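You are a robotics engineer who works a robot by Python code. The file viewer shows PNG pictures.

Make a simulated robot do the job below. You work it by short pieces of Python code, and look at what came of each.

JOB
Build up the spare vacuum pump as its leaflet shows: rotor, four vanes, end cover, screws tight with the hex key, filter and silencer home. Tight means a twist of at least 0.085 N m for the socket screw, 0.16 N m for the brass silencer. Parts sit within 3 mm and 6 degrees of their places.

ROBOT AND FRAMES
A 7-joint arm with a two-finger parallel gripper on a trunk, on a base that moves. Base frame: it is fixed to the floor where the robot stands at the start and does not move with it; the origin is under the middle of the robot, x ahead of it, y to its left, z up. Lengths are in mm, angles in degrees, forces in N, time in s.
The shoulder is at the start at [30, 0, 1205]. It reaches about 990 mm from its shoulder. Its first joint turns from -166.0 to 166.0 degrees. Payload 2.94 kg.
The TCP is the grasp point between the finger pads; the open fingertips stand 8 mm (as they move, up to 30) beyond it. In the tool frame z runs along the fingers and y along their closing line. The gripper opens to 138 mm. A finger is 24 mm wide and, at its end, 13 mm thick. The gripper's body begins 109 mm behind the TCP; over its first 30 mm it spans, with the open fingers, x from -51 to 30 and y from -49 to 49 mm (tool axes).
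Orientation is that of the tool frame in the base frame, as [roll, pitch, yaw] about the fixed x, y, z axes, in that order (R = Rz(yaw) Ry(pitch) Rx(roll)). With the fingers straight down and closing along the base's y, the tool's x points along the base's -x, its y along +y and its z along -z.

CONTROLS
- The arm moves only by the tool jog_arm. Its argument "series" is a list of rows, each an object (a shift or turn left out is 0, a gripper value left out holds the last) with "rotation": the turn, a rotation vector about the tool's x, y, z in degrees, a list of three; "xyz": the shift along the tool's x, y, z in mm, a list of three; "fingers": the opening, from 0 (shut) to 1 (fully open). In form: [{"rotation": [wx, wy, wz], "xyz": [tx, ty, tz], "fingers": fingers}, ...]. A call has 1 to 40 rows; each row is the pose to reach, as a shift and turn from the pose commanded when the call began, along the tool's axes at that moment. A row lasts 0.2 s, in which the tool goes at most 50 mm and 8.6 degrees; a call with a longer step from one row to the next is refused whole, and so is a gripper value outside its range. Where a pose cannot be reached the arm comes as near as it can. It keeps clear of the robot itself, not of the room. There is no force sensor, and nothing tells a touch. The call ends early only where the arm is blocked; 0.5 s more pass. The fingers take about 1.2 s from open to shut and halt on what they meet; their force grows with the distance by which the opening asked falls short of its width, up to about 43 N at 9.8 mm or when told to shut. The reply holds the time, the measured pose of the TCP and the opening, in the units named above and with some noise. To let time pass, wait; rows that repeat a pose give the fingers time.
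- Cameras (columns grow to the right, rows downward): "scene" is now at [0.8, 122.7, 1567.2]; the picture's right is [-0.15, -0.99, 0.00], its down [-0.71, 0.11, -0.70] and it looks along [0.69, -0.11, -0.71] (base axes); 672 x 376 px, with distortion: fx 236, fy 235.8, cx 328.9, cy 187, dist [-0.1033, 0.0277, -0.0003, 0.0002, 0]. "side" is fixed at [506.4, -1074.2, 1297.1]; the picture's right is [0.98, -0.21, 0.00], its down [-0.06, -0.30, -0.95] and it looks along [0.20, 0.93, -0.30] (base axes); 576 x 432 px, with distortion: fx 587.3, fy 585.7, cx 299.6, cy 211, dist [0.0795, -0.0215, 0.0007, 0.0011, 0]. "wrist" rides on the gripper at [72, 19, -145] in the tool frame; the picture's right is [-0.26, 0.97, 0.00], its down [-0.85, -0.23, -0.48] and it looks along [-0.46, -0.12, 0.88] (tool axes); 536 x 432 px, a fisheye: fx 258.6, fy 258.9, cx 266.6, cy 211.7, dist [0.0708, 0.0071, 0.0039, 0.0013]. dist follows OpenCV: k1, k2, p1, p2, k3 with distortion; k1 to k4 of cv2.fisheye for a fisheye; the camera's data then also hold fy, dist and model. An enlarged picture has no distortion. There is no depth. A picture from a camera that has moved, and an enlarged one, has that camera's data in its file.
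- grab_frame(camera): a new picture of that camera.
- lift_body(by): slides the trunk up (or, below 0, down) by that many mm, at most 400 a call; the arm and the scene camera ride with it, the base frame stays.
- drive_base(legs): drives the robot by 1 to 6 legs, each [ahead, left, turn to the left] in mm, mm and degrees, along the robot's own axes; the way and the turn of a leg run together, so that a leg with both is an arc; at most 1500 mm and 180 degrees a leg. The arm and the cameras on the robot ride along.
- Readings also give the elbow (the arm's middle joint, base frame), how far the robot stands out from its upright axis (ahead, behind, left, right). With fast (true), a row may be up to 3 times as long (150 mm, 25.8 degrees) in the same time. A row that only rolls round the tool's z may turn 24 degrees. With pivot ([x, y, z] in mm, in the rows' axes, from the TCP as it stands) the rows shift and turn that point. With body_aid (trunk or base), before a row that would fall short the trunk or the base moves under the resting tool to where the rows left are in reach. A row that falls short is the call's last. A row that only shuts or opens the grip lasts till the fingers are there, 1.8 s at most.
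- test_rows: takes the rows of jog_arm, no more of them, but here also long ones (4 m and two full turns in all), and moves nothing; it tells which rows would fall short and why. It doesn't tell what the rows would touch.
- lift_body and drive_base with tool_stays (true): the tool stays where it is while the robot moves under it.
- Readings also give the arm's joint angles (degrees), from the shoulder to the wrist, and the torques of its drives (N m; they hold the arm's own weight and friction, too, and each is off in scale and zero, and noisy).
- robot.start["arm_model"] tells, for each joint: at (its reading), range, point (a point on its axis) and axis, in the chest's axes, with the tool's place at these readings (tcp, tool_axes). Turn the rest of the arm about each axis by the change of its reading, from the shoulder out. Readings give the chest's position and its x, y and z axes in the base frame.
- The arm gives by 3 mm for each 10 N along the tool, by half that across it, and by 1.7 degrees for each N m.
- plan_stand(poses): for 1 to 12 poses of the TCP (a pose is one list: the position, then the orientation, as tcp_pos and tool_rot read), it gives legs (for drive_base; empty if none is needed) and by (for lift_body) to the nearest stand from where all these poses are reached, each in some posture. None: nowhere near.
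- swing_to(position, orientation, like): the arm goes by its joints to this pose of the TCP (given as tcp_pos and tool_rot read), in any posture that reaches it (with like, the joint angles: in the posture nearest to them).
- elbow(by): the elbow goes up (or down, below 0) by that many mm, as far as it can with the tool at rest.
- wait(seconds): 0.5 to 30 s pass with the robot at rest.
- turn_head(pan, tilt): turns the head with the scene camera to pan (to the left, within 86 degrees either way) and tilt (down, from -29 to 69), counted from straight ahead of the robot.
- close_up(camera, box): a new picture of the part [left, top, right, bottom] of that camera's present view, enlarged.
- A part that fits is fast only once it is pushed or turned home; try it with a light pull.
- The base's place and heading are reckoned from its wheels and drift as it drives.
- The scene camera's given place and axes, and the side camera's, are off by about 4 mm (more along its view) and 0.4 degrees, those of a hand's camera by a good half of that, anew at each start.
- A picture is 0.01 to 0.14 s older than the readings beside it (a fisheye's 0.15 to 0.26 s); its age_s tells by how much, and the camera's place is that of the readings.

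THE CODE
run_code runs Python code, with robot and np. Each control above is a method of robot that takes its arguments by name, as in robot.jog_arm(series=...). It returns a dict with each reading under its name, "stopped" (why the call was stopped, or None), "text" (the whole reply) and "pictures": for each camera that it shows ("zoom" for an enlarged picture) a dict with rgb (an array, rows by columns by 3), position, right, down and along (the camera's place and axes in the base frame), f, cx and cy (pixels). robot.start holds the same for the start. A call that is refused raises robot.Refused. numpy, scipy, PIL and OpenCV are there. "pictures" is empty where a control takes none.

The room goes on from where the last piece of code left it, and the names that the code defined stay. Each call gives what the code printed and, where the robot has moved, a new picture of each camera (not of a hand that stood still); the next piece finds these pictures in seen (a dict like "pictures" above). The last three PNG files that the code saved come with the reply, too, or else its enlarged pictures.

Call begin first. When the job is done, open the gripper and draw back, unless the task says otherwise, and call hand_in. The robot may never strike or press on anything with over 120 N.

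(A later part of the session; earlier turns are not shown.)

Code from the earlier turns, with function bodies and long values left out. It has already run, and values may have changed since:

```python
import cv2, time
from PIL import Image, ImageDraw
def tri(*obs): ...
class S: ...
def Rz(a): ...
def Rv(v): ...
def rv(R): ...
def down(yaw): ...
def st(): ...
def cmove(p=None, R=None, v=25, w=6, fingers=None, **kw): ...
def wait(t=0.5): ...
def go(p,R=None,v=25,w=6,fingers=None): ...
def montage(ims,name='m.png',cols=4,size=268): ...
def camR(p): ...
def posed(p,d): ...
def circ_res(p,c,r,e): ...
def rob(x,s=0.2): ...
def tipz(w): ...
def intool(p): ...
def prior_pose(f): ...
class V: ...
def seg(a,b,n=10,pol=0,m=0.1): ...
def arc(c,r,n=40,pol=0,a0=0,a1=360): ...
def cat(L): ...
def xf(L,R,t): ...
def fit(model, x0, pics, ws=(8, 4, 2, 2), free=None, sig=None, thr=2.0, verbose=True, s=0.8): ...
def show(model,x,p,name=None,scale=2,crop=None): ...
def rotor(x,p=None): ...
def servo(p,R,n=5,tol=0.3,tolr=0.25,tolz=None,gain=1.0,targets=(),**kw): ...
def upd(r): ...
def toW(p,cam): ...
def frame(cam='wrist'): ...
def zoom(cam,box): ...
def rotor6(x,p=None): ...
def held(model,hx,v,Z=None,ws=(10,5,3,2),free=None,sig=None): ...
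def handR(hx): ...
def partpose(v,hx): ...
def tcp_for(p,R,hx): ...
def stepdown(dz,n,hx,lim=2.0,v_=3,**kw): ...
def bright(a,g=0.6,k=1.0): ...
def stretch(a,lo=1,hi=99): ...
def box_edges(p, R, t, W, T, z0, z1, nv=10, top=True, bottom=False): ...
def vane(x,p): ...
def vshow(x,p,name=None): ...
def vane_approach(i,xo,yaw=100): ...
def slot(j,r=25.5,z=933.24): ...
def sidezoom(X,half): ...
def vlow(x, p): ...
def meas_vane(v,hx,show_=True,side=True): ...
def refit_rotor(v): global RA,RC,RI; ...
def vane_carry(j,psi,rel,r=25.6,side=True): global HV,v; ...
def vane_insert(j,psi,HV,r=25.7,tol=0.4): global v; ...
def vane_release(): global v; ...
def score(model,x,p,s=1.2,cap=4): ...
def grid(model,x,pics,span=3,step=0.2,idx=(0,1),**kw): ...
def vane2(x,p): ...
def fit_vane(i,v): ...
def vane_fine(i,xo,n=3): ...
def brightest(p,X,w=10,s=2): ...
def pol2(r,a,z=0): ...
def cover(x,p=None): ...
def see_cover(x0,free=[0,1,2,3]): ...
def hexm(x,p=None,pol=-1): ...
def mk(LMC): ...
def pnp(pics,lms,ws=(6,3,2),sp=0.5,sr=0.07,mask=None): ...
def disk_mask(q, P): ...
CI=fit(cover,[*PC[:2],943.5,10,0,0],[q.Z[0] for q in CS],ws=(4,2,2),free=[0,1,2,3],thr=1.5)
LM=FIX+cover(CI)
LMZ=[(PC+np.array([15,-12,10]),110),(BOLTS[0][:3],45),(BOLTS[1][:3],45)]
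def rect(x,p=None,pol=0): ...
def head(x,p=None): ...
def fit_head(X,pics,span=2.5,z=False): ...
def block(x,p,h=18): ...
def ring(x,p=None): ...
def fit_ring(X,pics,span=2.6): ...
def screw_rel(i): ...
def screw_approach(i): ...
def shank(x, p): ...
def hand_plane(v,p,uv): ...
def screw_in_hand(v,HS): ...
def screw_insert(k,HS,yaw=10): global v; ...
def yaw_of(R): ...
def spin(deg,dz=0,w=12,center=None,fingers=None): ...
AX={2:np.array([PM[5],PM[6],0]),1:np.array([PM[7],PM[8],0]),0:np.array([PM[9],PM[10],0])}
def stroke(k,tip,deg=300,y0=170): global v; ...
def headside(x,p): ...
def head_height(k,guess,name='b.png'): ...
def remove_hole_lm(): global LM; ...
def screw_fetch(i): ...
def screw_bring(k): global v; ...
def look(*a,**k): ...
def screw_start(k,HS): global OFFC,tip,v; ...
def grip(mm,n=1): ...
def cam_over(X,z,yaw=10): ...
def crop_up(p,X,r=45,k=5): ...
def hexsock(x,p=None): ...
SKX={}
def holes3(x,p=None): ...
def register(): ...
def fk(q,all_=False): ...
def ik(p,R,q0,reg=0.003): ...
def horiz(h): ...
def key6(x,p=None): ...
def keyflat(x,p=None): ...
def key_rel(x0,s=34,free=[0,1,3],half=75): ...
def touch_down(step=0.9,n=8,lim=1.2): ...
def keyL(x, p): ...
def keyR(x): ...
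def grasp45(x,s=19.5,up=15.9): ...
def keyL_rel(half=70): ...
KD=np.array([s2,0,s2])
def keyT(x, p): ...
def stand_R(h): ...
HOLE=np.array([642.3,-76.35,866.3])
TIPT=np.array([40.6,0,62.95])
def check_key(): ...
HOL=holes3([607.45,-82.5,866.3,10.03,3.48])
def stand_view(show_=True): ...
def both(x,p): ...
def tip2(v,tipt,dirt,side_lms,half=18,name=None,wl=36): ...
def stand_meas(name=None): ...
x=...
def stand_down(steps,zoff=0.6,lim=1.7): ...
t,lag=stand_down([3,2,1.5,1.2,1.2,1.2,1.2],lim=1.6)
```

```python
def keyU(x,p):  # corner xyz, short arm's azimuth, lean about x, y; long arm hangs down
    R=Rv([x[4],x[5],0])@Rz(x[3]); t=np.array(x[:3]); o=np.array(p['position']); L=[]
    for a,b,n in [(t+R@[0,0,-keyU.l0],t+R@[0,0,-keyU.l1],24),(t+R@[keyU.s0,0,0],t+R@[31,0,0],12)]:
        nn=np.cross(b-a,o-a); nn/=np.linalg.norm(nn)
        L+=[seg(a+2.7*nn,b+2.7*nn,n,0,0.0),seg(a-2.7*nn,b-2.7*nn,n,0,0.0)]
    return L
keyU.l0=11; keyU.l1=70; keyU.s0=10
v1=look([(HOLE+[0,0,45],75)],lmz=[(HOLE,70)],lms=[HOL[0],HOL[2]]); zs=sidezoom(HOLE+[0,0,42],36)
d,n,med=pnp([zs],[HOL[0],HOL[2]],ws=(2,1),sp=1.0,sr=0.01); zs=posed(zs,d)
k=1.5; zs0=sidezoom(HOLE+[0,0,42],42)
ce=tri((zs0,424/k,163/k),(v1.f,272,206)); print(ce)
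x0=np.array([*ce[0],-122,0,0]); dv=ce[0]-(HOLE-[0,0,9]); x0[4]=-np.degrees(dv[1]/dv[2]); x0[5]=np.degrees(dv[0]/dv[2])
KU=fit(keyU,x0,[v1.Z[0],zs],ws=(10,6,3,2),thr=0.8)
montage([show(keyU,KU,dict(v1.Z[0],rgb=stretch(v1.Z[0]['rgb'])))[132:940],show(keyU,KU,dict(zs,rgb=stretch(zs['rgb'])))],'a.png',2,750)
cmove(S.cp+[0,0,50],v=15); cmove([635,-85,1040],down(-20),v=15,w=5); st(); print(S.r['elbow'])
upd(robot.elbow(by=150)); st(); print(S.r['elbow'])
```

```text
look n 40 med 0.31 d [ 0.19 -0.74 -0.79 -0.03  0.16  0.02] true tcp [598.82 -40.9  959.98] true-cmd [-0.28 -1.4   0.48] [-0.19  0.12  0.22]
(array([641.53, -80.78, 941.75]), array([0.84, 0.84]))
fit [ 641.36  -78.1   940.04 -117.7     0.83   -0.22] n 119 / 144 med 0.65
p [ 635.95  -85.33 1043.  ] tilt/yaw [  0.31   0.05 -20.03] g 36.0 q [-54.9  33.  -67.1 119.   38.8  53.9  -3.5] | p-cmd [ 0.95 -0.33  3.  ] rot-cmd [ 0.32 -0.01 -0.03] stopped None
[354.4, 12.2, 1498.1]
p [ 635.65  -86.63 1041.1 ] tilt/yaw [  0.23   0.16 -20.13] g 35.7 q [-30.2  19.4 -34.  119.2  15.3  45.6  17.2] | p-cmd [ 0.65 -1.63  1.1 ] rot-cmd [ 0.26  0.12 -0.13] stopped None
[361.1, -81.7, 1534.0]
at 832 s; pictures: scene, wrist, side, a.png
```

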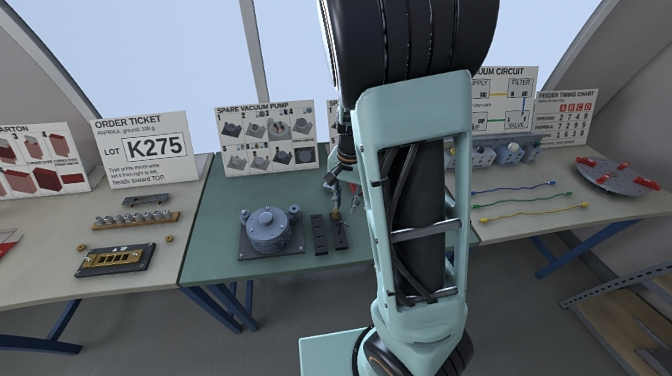

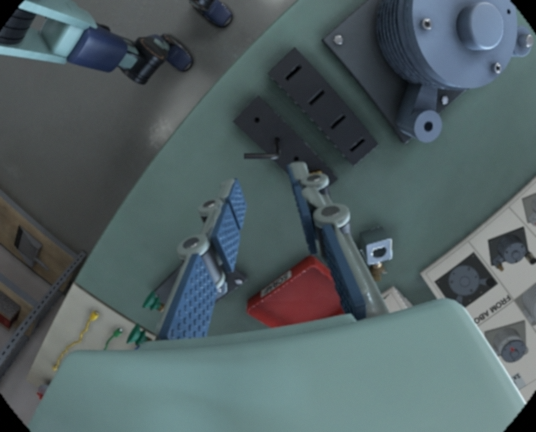

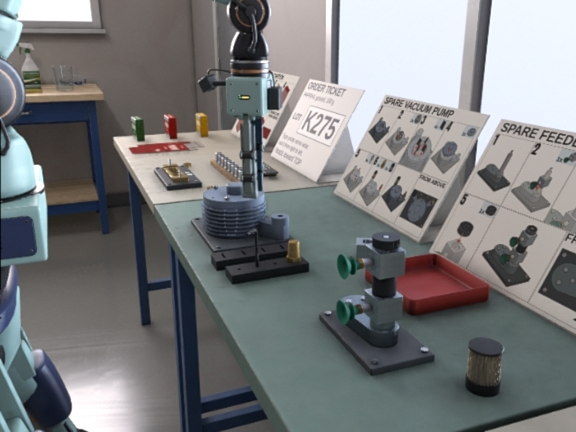

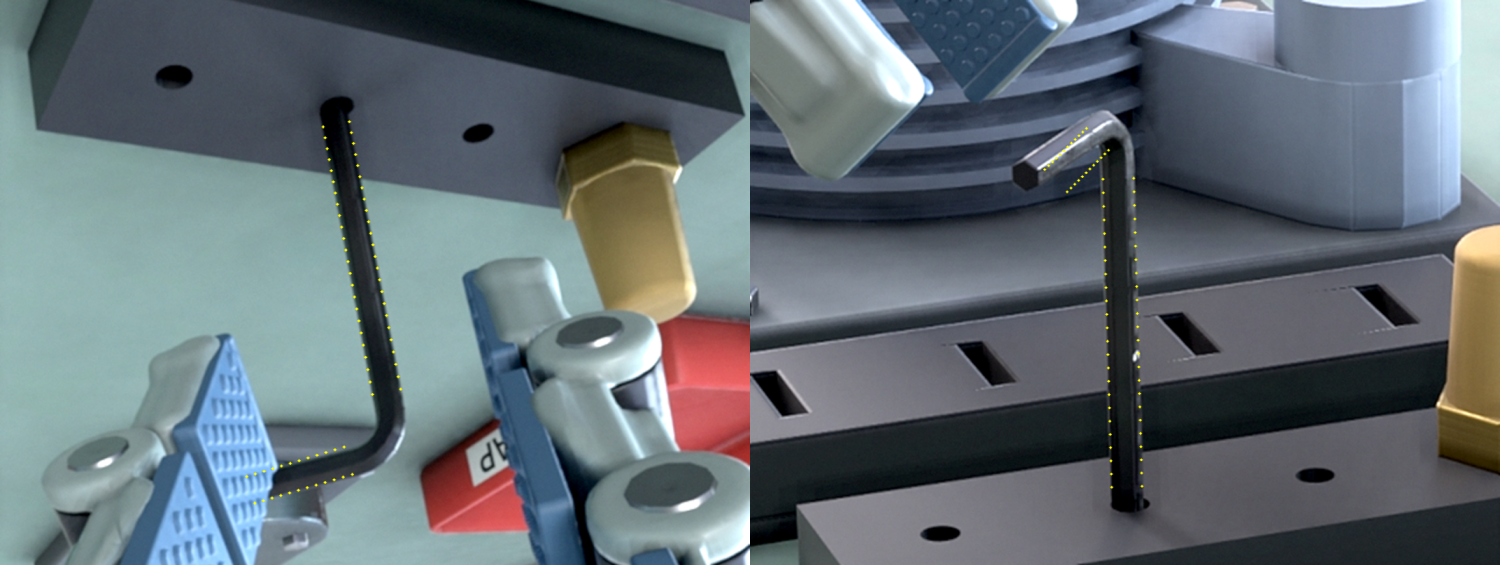

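```python
go([640,-80,1040],down(55),w=6); grip(30); go([639,-79,990],v=10)
LH=[HOL[0],HOL[2]]
v=look([([635,-87,930],60)],lmz=LMZ[:1]+[(HOLE,70)],lms=LM+LH)
KU[2]=942; KU[3]=-125
KU=fit(keyU,KU,[v.Z[0],v1.Z[0],zs],ws=(8,5,3,2),thr=0.8)
montage([show(keyU,KU,dict(v.Z[0],rgb=stretch(v.Z[0]['rgb'])))[132:940],show(keyU,KU,dict(zs,rgb=stretch(zs['rgb'])))],'a.png',2,750)
```

```text
look n 180 med 0.54 d [ 0.04 -1.38  0.31 -0.14 -0.06  0.04] true tcp [640.3  -81.91 992.11] true-cmd [ 1.3  -2.91  2.11] [-0.16  0.08 -0.06]
fit [ 641.36  -78.13  941.06 -127.      0.73   -0.29] n 180 / 216 med 0.82
at 838 s; pictures: scene, wrist, side, a.png
```

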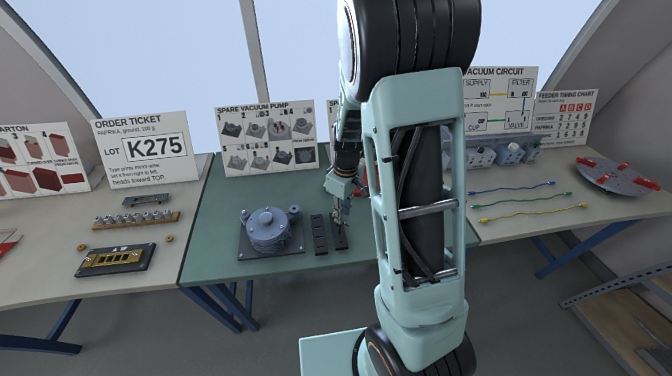

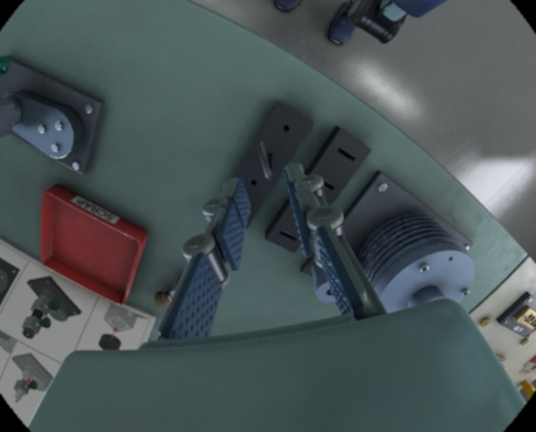

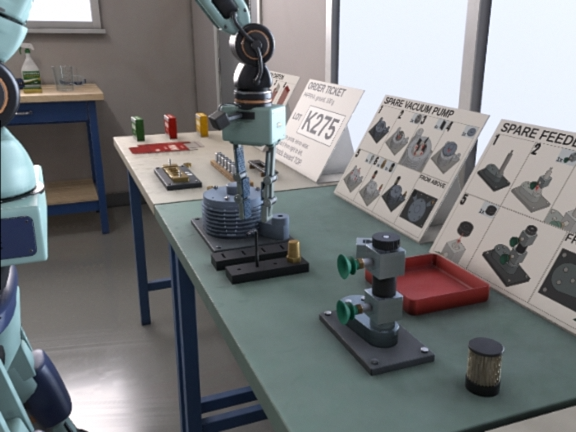

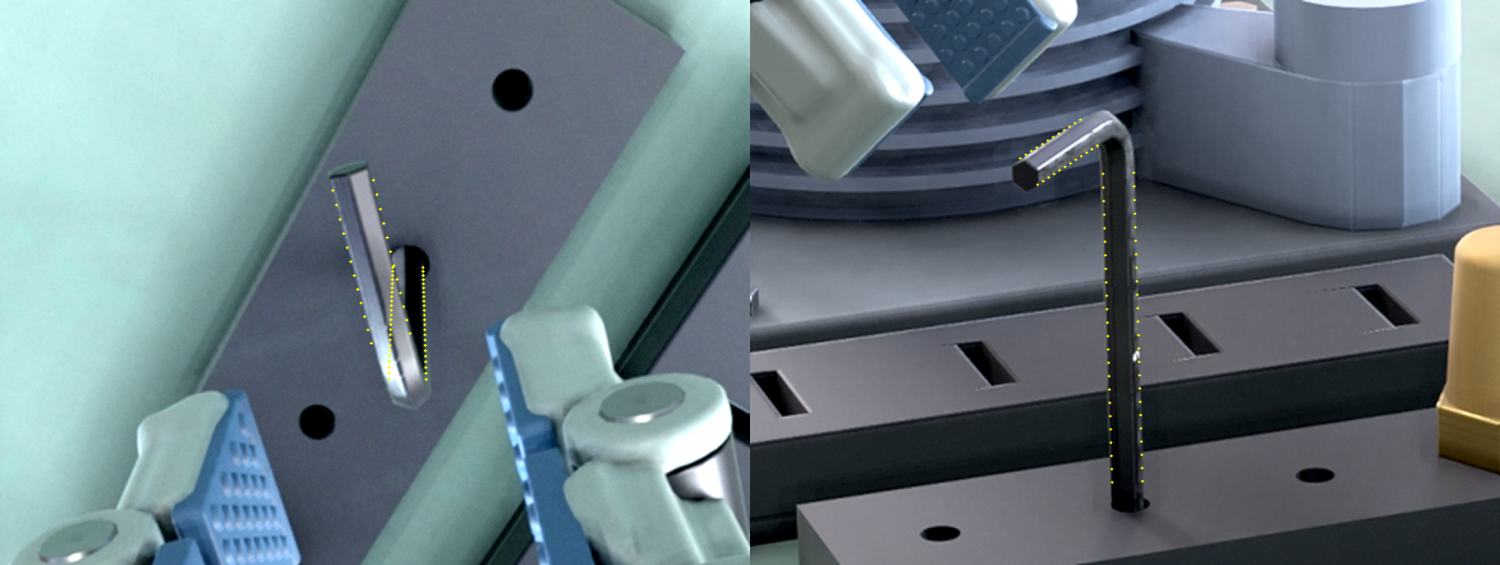

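```python
Rt=Rv([KU[4],KU[5],0])@down(KU[3]+180); pt=KU[:3]-Rt@[-3,0,8]
grip(20); OFF=np.array([1.3,-2.0,1.2])
cmove(pt-OFF+[0,0,28],Rt,v=8); cmove(pt-OFF,v=6)
v=servo(pt,Rt,n=3,tol=0.6,tolz=1.2,tolr=0.6,gain=0.7,lmz=LMZ[:1]+[(HOLE,70)],lms=LM+LH,targets=[(KU[:3]-[3,5,15],60)])
show(keyU,KU,dict(v.Z[0],rgb=stretch(v.Z[0]['rgb'])),'c.png',scale=1.4)
grip(10); grip(0); print('g',S.g)
if 3.5<S.g<7:
    cmove(S.cp+[0,0,24],v=4); cmove(S.cp+[0,0,16],v=8); print(S.g)
    v=look([(S.p+S.R@[5,0,50],70)],lmz=LMZ[:1]+[(HOLE,70)],lms=LM+HOL); zs=sidezoom(S.p-[0,0,50],44)
    montage([stretch(v.Z[0]['rgb'])[66:470],stretch(zs['rgb'])],'a.png',2,750)
```

```text
servo 0 e [0.29 2.28 0.1 ] er [ 0.32  0.15 -0.24] n 104 med 0.30 cmd-tgt [-1.3  2.  -1.2]
 servo 1 e [0.35 0.34 1.13] er [-0.19  0.14 -0.24] n 107 med 0.37 cmd-tgt [-1.1   3.59 -1.13]
g 4.6
4.6
look n 151 med 0.34 d [-0.53 -1.4  -0.1  -0.02 -0.09  0.03] true tcp [639.38 -78.58 989.19] true-cmd [ 0.96 -1.54  1.31] [-0.06 -0.19  0.43]
at 846 s; pictures: scene, wrist, side, c.png, a.png
```

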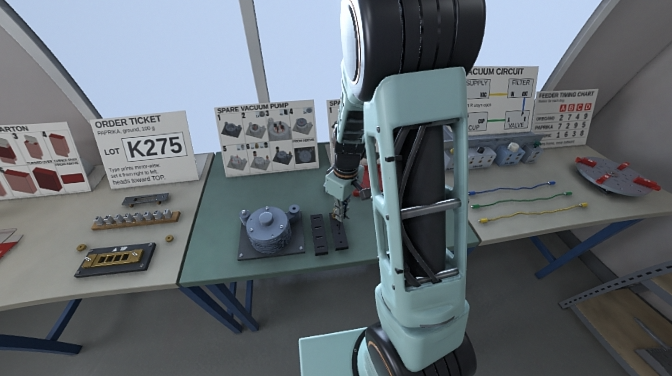

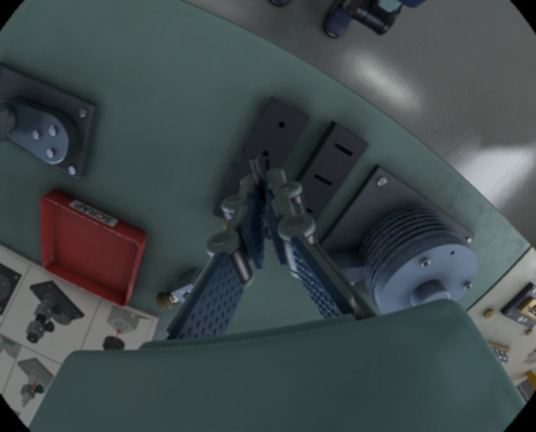

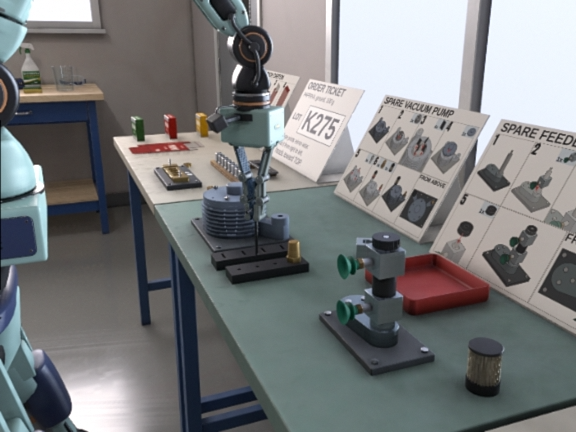

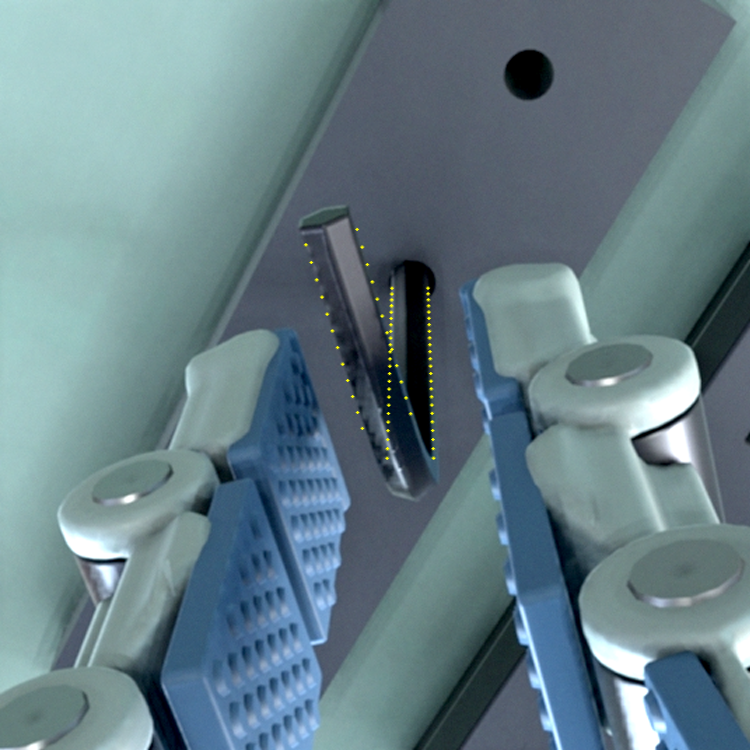

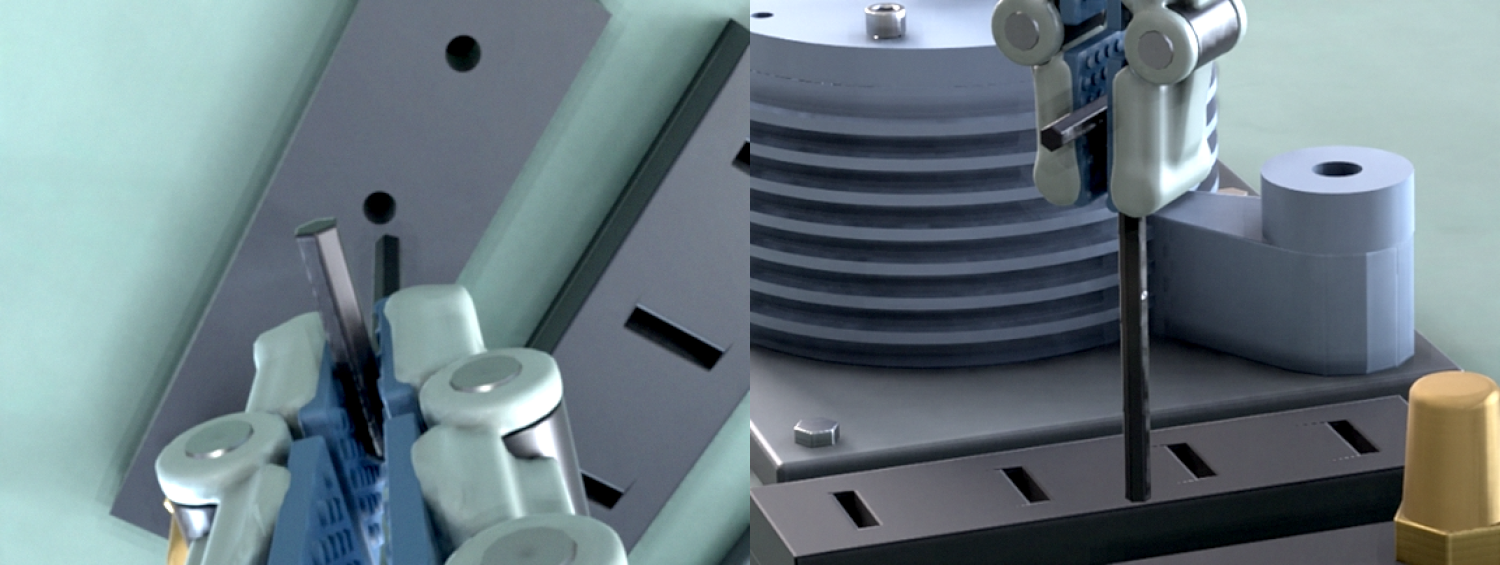

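```python
TK=np.array([-3,0,101.3]); KZ=np.array([0,0,1.])
cmove([S.cp[0],S.cp[1],1090],down(49.4),v=15)
def tipmodel(x,p):   # x: tip in the tool frame and the lean; p carries the tool pose
    v=p['v']; d=v.R@(Rv([x[3],x[4],0])@KZ); e=v.p+v.R@np.array(x[:3]); o=np.array(p['position']); nn=np.cross(d,o-e); nn/=np.linalg.norm(nn)
    u=np.cross(nn,d); u*=np.sign(u@(o-e)); hexv=[v.R@pol2(2.85,60*j) for j in range(6)]
    w=max(h@nn for h in hexv); side=np.linalg.norm(o-e)>600; ln=55 if side else 34
    L=[seg(e-d*ln+w*nn,e-d*2+w*nn,24,0,0),seg(e-d*ln-w*nn,e-d*2-w*nn,24,0,0)]
    for j in range(6):
        a,b=hexv[j],hexv[(j+1)%6]
        if ((a+b)/2)@u>1.0: L.append(seg(e+a,e+b,4,0,0.2))
    return L
SLM=cover(CI)[:1]+cover(CI)[4:]
def key_pics(half=18):
    v=look([(S.p+S.R@(TK-[0,0,10]),40)],quiet=True); t=v.p+v.R@TK; zs=sidezoom(t+[0,0,12],half)
    return v,[dict(v.Z[0],v=v),dict(zs,v=v)]
TP=[]
for yaw in (49.4,109.4,169.4):
    R=down(yaw); cmove(AX[2]+[0,0,972]-R@TK-OFF,R,v=20,w=6); v,pp=key_pics(26); TP+=pp; print(S.g,S.q,v.p-S.cp,v.n)
TX=fit(tipmodel,[*TK,0,0],TP,ws=(8,4,3,2),thr=1)
montage([show(tipmodel,TX,dict(p,rgb=stretch(p['rgb'])),crop=(100,30,436,400)) for p in TP],'a.png',6,260)
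```

```text
4.6 [-35.9  20.6 -11.4 107.3   5.1  52.7 -17. ] [-0.54 -0.7   0.59] 262
4.6 [-25.5  20.7   0.8 106.6  -0.5  52.9 -72.8] [ 1.6  -1.08  0.75] 194
4.6 [ -17.4   21.3   10.9  106.1   -5.    53.2 -128.5] [ 0.91 -1.01  1.19] 281
fit [-3.08 -0.03 99.44  0.14 -0.68] n 271 / 348 med 0.71
at 857 s; pictures: scene, wrist, side, a.png
```

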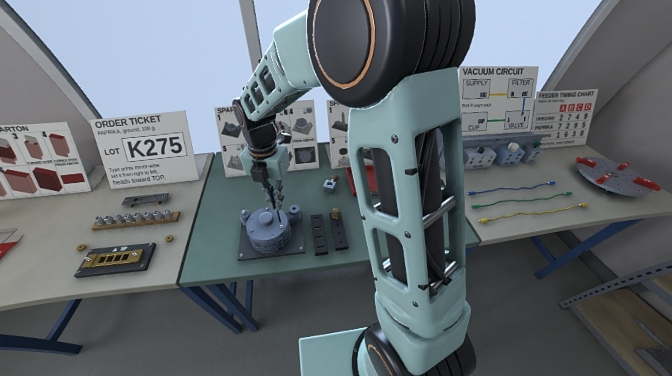

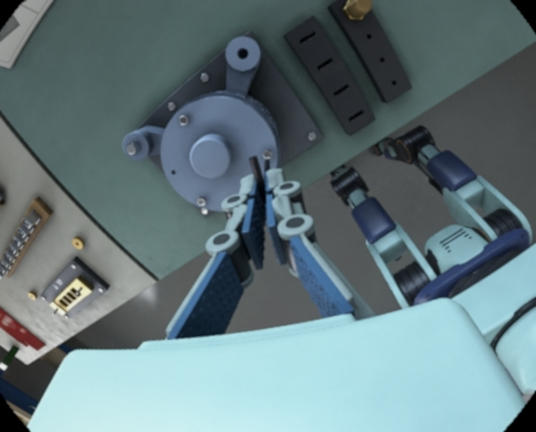

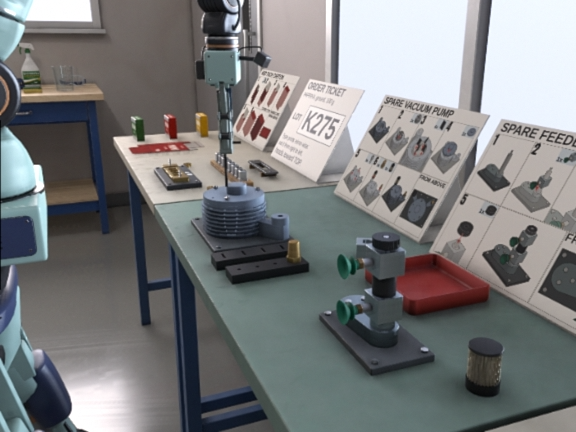

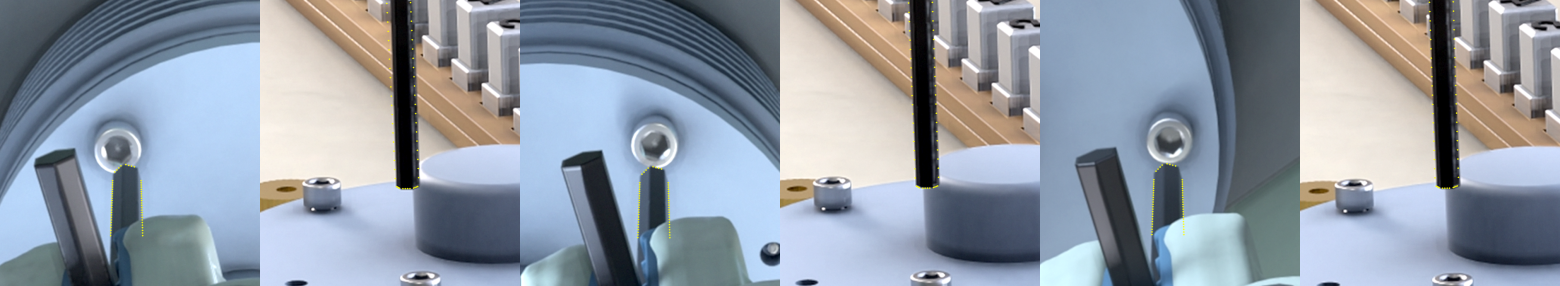

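```python
import inspect
TK=np.array([-3.08,-0.03,99.44])
print(S.p,S.cp,S.q,S.tq,S.g)
```

```text
[ 610.3   110.53 1073.5 ] [ 608.62  110.7  1072.1 ] [ -17.4   21.3   10.9  106.1   -5.    53.2 -128.5] [ -0.03 -20.07   0.11 -10.23   0.01   0.08  -0.1 ] 4.6
at 857 s; pictures: none, as the robot has not moved
```

```python
print(SKX, AX, TX)
v=look(targets=[(AX[2]+[0,0,955],30)])
tip=v.p+v.R@TK
print('tip',tip,'yaw',yaw_of(v.R), 'tilt',rv(v.R@down(yaw_of(v.R)).T))
zs=sidezoom(AX[2]+[0,0,965],22)
from PIL import Image
montage([v.Z[0]['rgb'],zs['rgb']],'a.png') if False else None
Image.fromarray(v.Z[0]['rgb']).save('a.png'); Image.fromarray(zs['rgb']).save('b.png')
```

```text
{0: array([680.48, 171.02, 950.2 ,  49.59,   2.98]), 1: array([590.26, 203.88, 950.2 ,  49.27,   2.98]), 2: array([606.95, 109.34, 950.2 ,  49.37,   2.98])} {2: array([606.98, 109.25,   0.  ]), 1: array([590.39, 203.73,   0.  ]), 0: array([680.51, 170.85,   0.  ])} [-3.08 -0.03 99.44  0.14 -0.68]
look n 282 med 0.69 d [-0.58 -0.46  0.03 -0.14  0.03  0.12] true tcp [ 609.53  109.72 1073.28] true-cmd [ 0.91 -0.98  1.18] [-0.25 -0.07 -0.13]
tip [606.63 109.89 973.84] yaw 169.26909497146733 tilt [-0.25 -0.07  0.  ]
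at 858 s; pictures: scene, wrist, side, a.png, b.png
```

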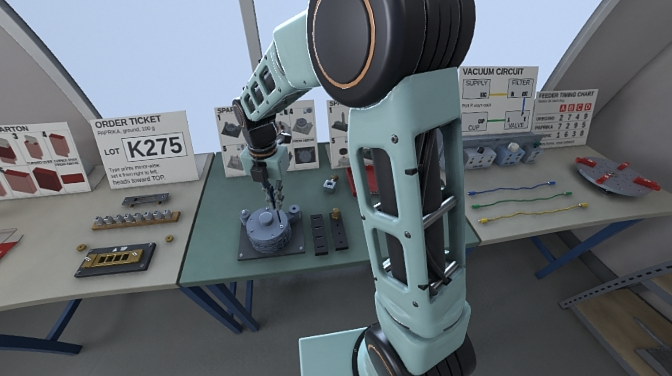

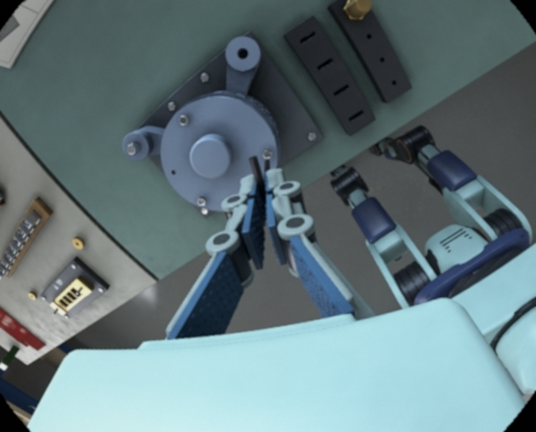

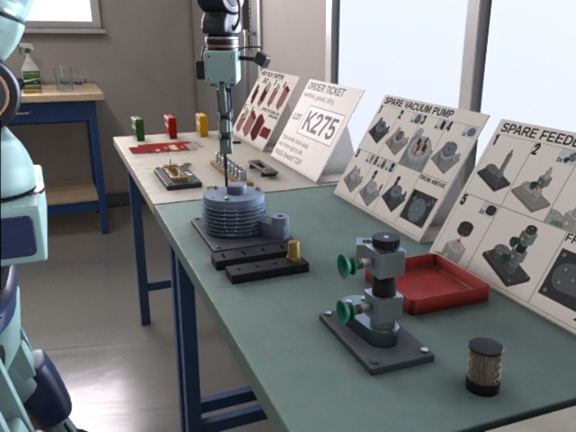

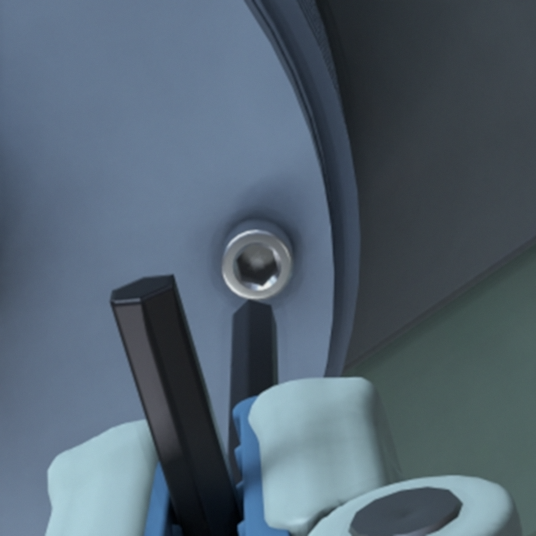

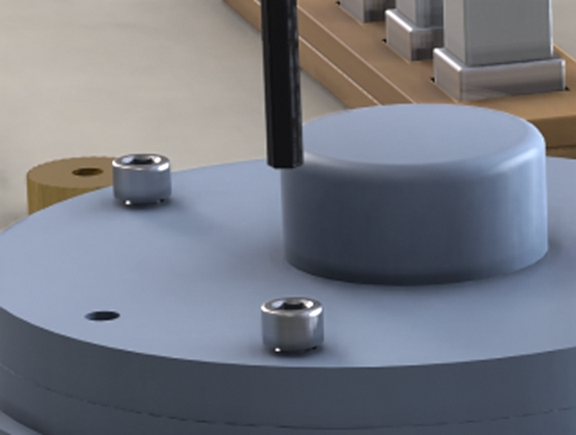

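```python
TX=np.array(TX,float)
def keyR(yaw): return down(yaw)@Rv([TX[3],TX[4],0]).T
def key_tcp(k,z,yaw):
    R=keyR(yaw); return AX[k]+[0,0,z]-R@TX[:3],R
def tip_of(v): return v.p+v.R@TX[:3]
def key_servo(k,z,yaw,n=4,tol=0.25,gain=0.9):
    R=keyR(yaw); T=AX[k]+[0,0,z]
    for i in range(n+1):
        v=look(quiet=True); t=tip_of(v); e=T-t; er=rv(R@v.R.T)
        print(' ks',i,'e',e,'er',er,'n',v.n)
        if (np.linalg.norm(e[:2])<tol and abs(e[2])<0.8 and np.linalg.norm(er)<0.45) or i==n: break
        if np.linalg.norm(e)>30: print('big'); break
        Rn=Rv(gain*er)@S.cR if np.linalg.norm(er)>0.3 else S.cR
        tc=S.cp+S.cR@TX[:3]+gain*e
        cmove(tc-Rn@TX[:3],Rn,v=8)
    return v
p,R=key_tcp(2,960,169.4)
cmove(p-[0.8,-0.95,1.1],R,v=8)
v=key_servo(2,954,169.4)
v,pics=key_pics(14)
x=fit(tipmodel,TX,pics,ws=(6,4,3),free=[0,1,2])
a=show(tipmodel,x,pics[0],'a.png'); b=show(tipmodel,x,pics[1],'b.png')
print('tip by TX',tip_of(v),'by fit',v.p+v.R@x[:3])
rows=[{'rotation':[0,0,float(a)]} for a in (100,170,240,290,300,310)]
print(robot.test_rows(series=rows)['text'])
```

```text
ks 0 e [ 0.01  0.49 -6.19] er [-0.06 -0.1  -0.38] n 268
 ks 1 e [ 0.84 -0.34 -0.24] er [-0.09 -0.1   0.12] n 267
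 ks 2 e [-0.16 -0.34 -0.11] er [-0.06 -0.11  0.14] n 268
 ks 3 e [-0.21  0.64 -0.16] er [-0.06 -0.11  0.12] n 268
 ks 4 e [-0.18 -0.39 -0.02] er [-0.04 -0.09  0.13] n 266
fit [-3.15  0.01 99.57  0.14 -0.68] n 94 / 116 med 0.40
tip by TX [607.18 109.64 954.05] by fit [607.1  109.61 953.93]
every row is in reach
at 863 s; pictures: scene, wrist, side, a.png, b.png
```

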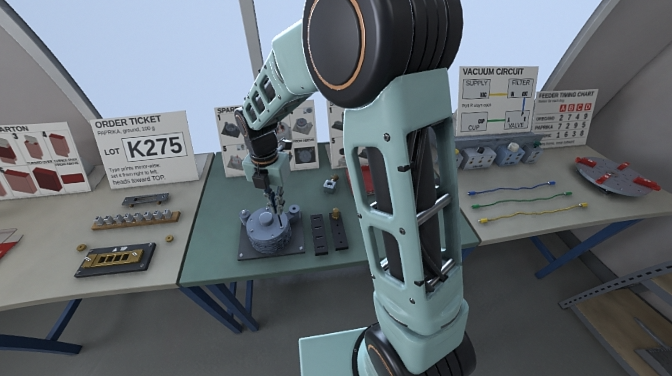

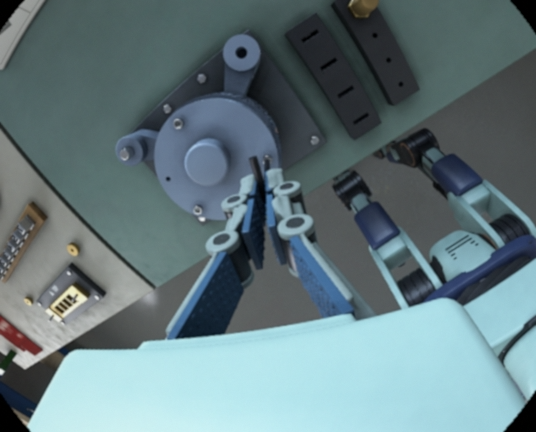

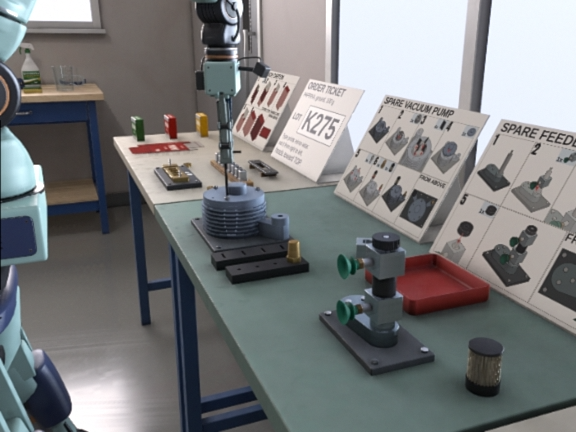

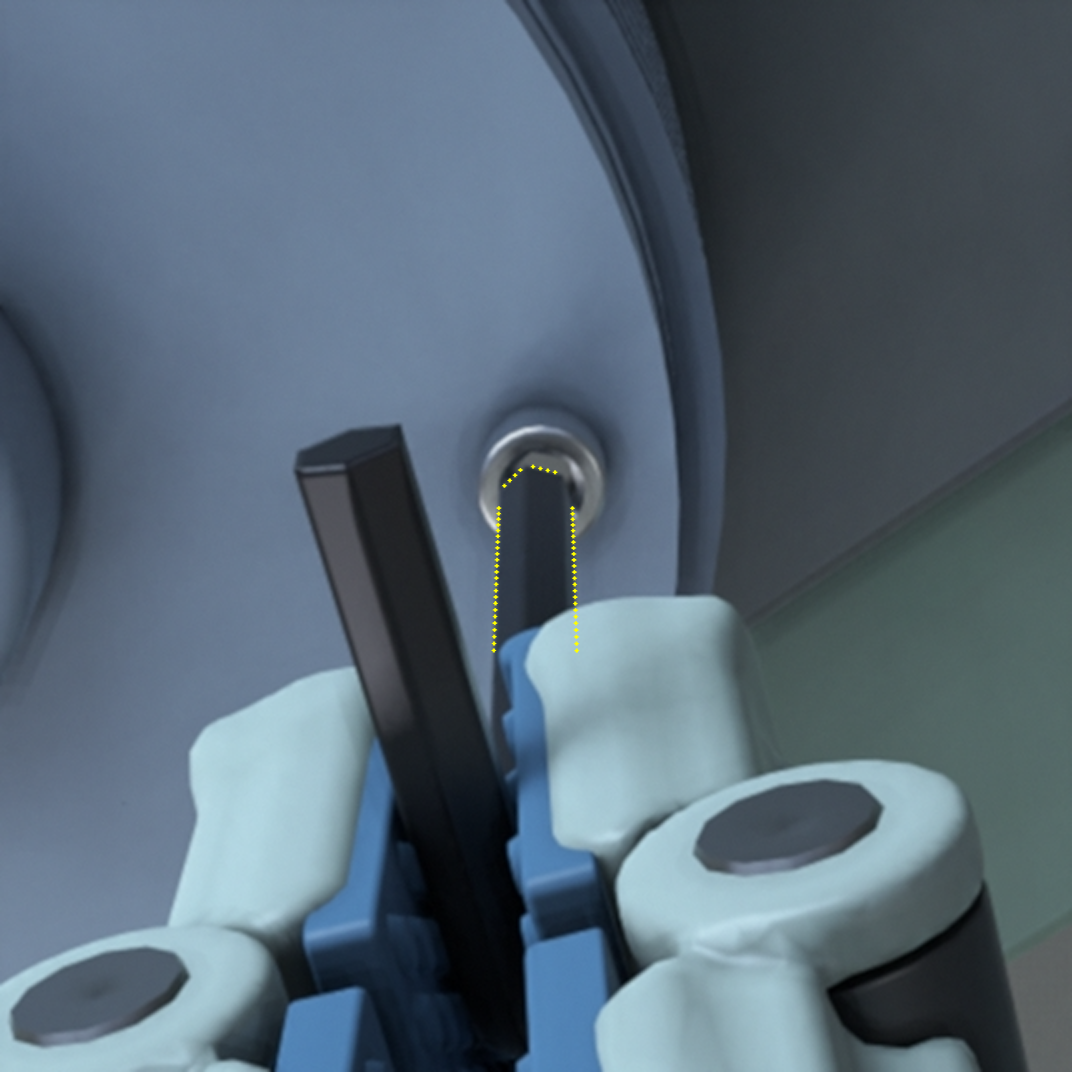

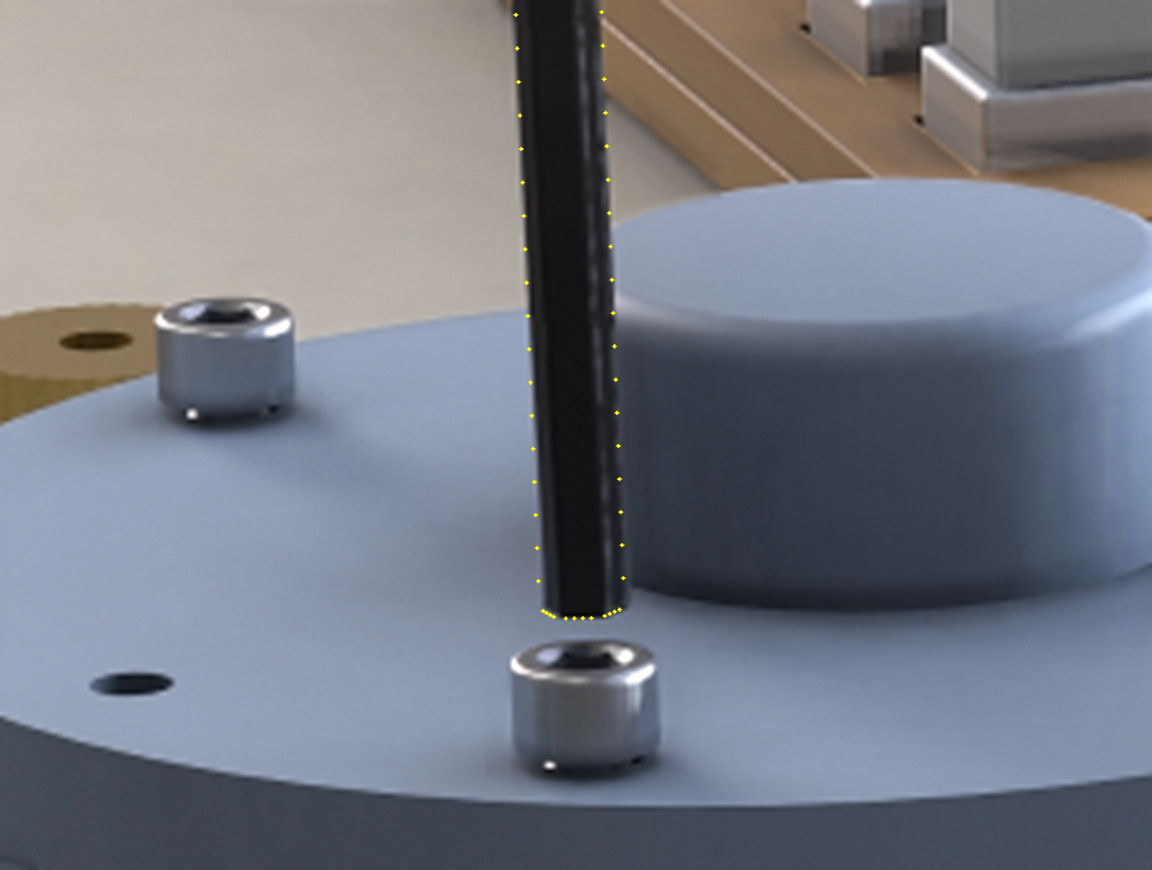

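```python
def key_down(k,zs,lim=1.3,fix=0.5):
    wait(0.5); t0=S.tq.copy()
    v=look(quiet=True); t=tip_of(v); e0=t[2]-(S.cp+S.cR@TX[:3])[2]
    for z in zs:
        tc=S.cp+S.cR@TX[:3]; d=np.array([0,0,z-e0-tc[2]])
        if t[2]>951.0: d[:2]=fix*(AX[k]-t)[:2]
        if not cmove(S.cp+d,v=2): return None
        v=look(quiet=True); t=tip_of(v); lag=t[2]-z
        print('z %.1f'%z,'tip',t,'off',(t-AX[k])[:2],'lag %.2f'%lag,'dtq',(S.tq-t0)[[1,3,5]],'t7',S.tq[6])
        if lag>lim: break
    return v
v=key_down(2,[951.6,950.2,949,948,947,946.2,945.4])
v,pics=key_pics(14)
Image.fromarray(pics[0]['rgb']).save('a.png'); Image.fromarray(pics[1]['rgb']).save('b.png')
```

```text
z 951.6 tip [608.22 109.66 952.38] off [1.24 0.41] lag 0.78 dtq [-0.43 -0.03  0.  ] t7 -0.11
z 950.2 tip [608.13 109.65 950.69] off [1.16 0.4 ] lag 0.49 dtq [ 0.31  0.54 -0.07] t7 -0.14
z 949.0 tip [607.02 109.41 949.26] off [0.04 0.16] lag 0.26 dtq [-0.73 -0.56 -0.42] t7 -0.13
z 948.0 tip [606.99 109.43 948.26] off [0.01 0.18] lag 0.26 dtq [-0.32 -0.28 -0.3 ] t7 -0.12
z 947.0 tip [606.99 109.42 948.26] off [0.02 0.17] lag 1.26 dtq [-0.19 -0.29 -0.21] t7 -0.14
z 946.2 tip [607.02 109.41 947.14] off [0.05 0.17] lag 0.94 dtq [-0.21 -0.05 -0.18] t7 -0.13
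z 945.4 tip [607.   109.39 947.1 ] off [0.03 0.14] lag 1.70 dtq [ 1.07  1.28 -0.15] t7 -0.13
at 872 s; pictures: scene, wrist, side, a.png, b.png
```

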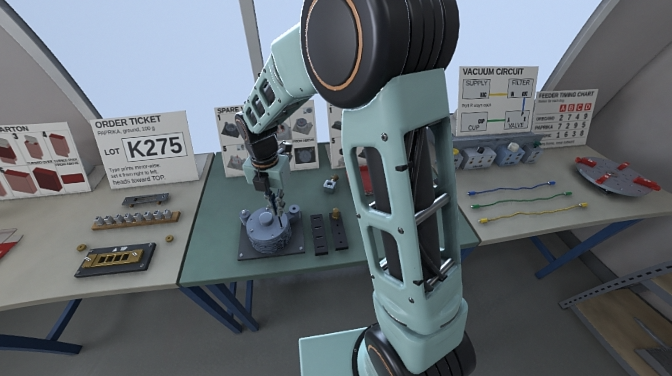

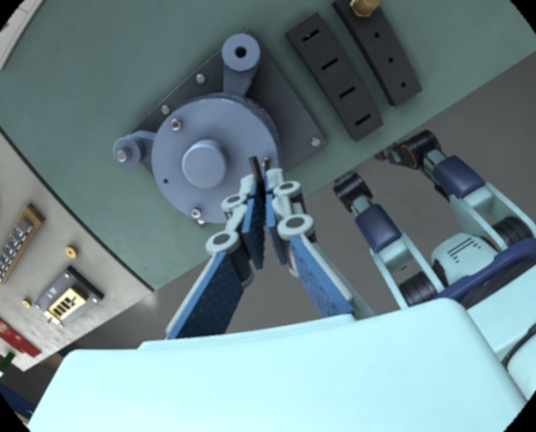

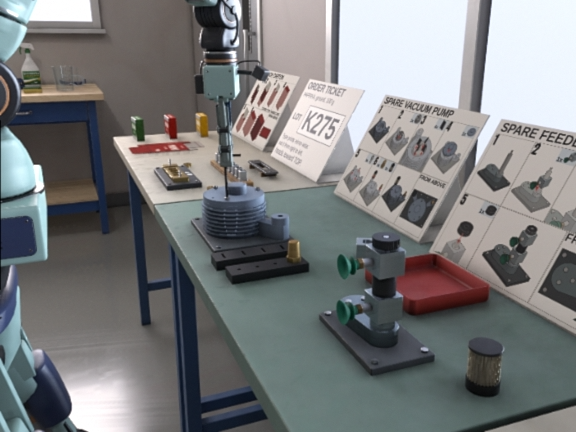

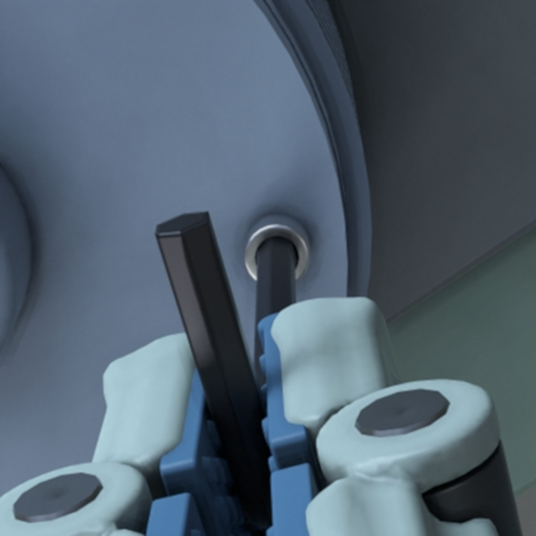

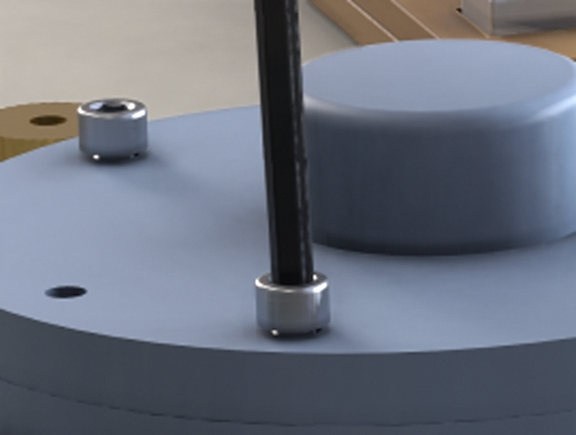

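```python
def key_turn(total,step=6,lim=0.07,base=None,pitch=1.0,verbose=True):
    log=[]; done=0
    while done<total-1e-6:
        d=min(step,total-done); c=S.cp+S.cR@TX[:3]
        if not spin(-d,dz=-pitch*d/360,w=8,center=c): break
        done+=d; log.append((done,S.tq[6],S.tq[1],yaw_of(S.R)-yaw_of(S.cR),S.g,S.q[6]))
        b=base if base is not None else (np.median([l[1] for l in log[:-1]]) if len(log)>3 else None)
        if b is not None and abs(S.tq[6]-b)>lim:
            t=[S.tq[6]]+[wait(0.5)['joint torques'][6] for _ in range(2)]
            if abs(np.mean(t)-b)>lim: print('torque up',t,'base',b); break
        if S.q[6]>165: print('joint limit near'); break
    L=np.array(log)
    if verbose:
        print('turned',done); print('t7',' '.join('%.2f'%x for x in L[:,1])); print('t2',' '.join('%.1f'%x for x in L[:,2])); print('g',L[-1,4],'q',S.q)
    return done,L
cmove(S.cp+[0,0,0.5],v=1)
d,L=key_turn(120)
v,pics=key_pics(14); print('tip',tip_of(v),'yaw',yaw_of(v.R),'tilt',rv(v.R@keyR(yaw_of(v.R)).T))
Image.fromarray(pics[0]['rgb']).save('a.png'); print('head',head_height(2,950.4))
```

```text
turned 120
t7 -0.12 -0.11 -0.10 -0.11 -0.10 -0.10 -0.11 -0.14 -0.12 -0.09 -0.14 -0.12 -0.11 -0.09 -0.09 -0.13 -0.12 -0.12 -0.14 -0.18
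t2 -18.7 -18.9 -18.9 -18.7 -18.7 -19.6 -18.9 -18.6 -17.7 -18.1 -18.6 -17.4 -17.3 -16.4 -17.6 -18.4 -18.5 -18.1 -17.1 -17.4
g 4.6 q [-37.6  23.4 -13.6 108.3   7.   49.5 -18.3]
tip [606.66 109.58 946.73] yaw 49.08251073116758 tilt [ 0.09 -0.3   0.  ]
fit [607.08 109.25 950.31   6.  ] n 37 / 48 med 0.70
head 950.3096009742848
at 883 s; pictures: scene, wrist, side, a.png, b.png
```

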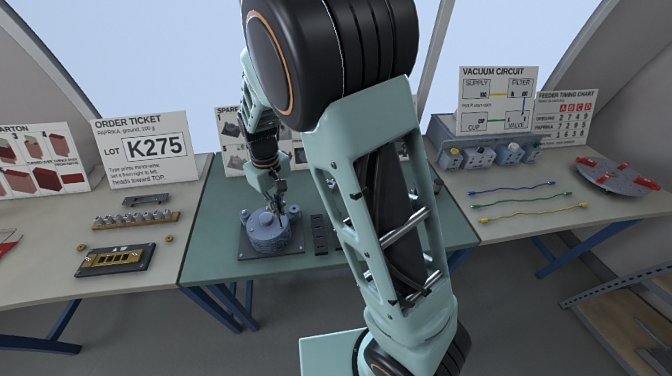

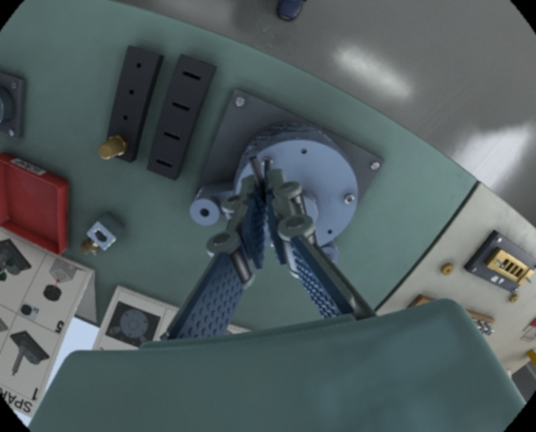

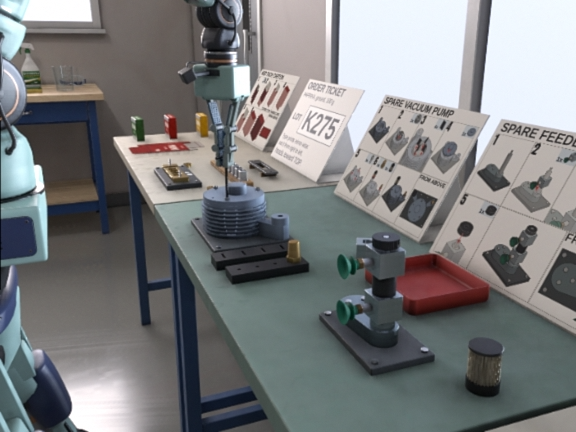

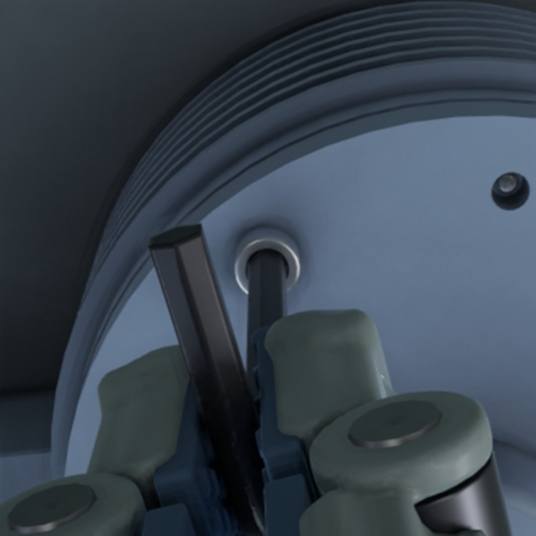

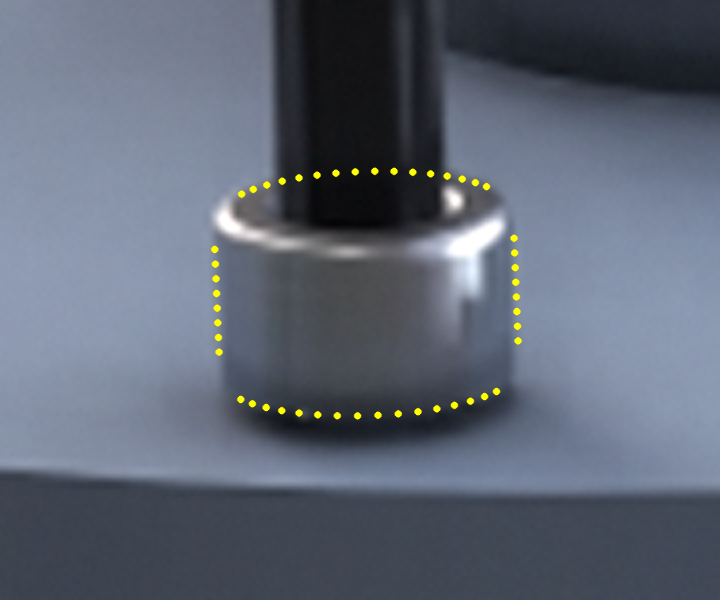

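```python
d,L=key_turn(180,base=-0.115)
v,pics=key_pics(14); print('tip',tip_of(v),'yaw',yaw_of(v.R),'tilt',rv(v.R@keyR(yaw_of(v.R)).T),'n',v.n); print(S.r['text'][-600:])
Image.fromarray(pics[0]['rgb']).save('a.png'); print('head',head_height(2,949.9))
```

```text
turned 180
t7 -0.10 -0.10 -0.13 -0.19 -0.17 -0.16 -0.11 -0.12 -0.14 -0.09 -0.11 -0.15 -0.12 -0.12 -0.10 -0.11 -0.13 -0.13 -0.13 -0.14 -0.10 -0.14 -0.11 -0.11 -0.12 -0.13 -0.18 -0.14 -0.16 -0.12
t2 -18.3 -15.8 -15.7 -16.7 -17.5 -18.1 -18.1 -18.3 -17.1 -17.4 -17.0 -17.1 -18.5 -19.0 -17.5 -17.1 -17.4 -17.6 -19.4 -17.3 -16.5 -19.1 -17.2 -18.1 -16.7 -16.8 -17.9 -17.4 -18.6 -18.0
g 4.6 q [-68.2  33.5 -53.8 108.3  33.2  54.8 140.1]
tip [607.09 109.19 946.26] yaw -130.8367393821163 tilt [-0.12  0.11 -0.  ] n 286
time_s: 902.1
tcp_pos: [606.3, 113.6, 1045.4]
tool_rot: [179.9, -0.5, 49.1]
grip_width: 4.6
joint angles: [-68.1, 33.5, -53.8, 108.3, 33.2, 54.7, 140.0]
joint torques: [0.31, -18.92, -4.87, -9.94, 0.05, -0.58, -0.15]
elbow: [309.8, 43.0, 1496.9]
trunk travel left (down, up): [-425.0, 29.0]
robot x, y, heading: [208.6, -163.6, 10.4]
stands out: [531.0, 283.0, 283.0, 283.0]
chest position: [209.3, -166.2, 1206.0]
chest axes: [[0.9838, 0.1792, 0.0001], [-0.1792, 0.9838, 0.0], [-0.0001, 0.0, 1.0]]
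head pan, tilt: [-8.7, 45.5]
fit [607.08 109.25 949.06   6.  ] n 36 / 48 med 0.75
head 949.0634892134832
at 902 s; pictures: scene, wrist, side, a.png, b.png
```

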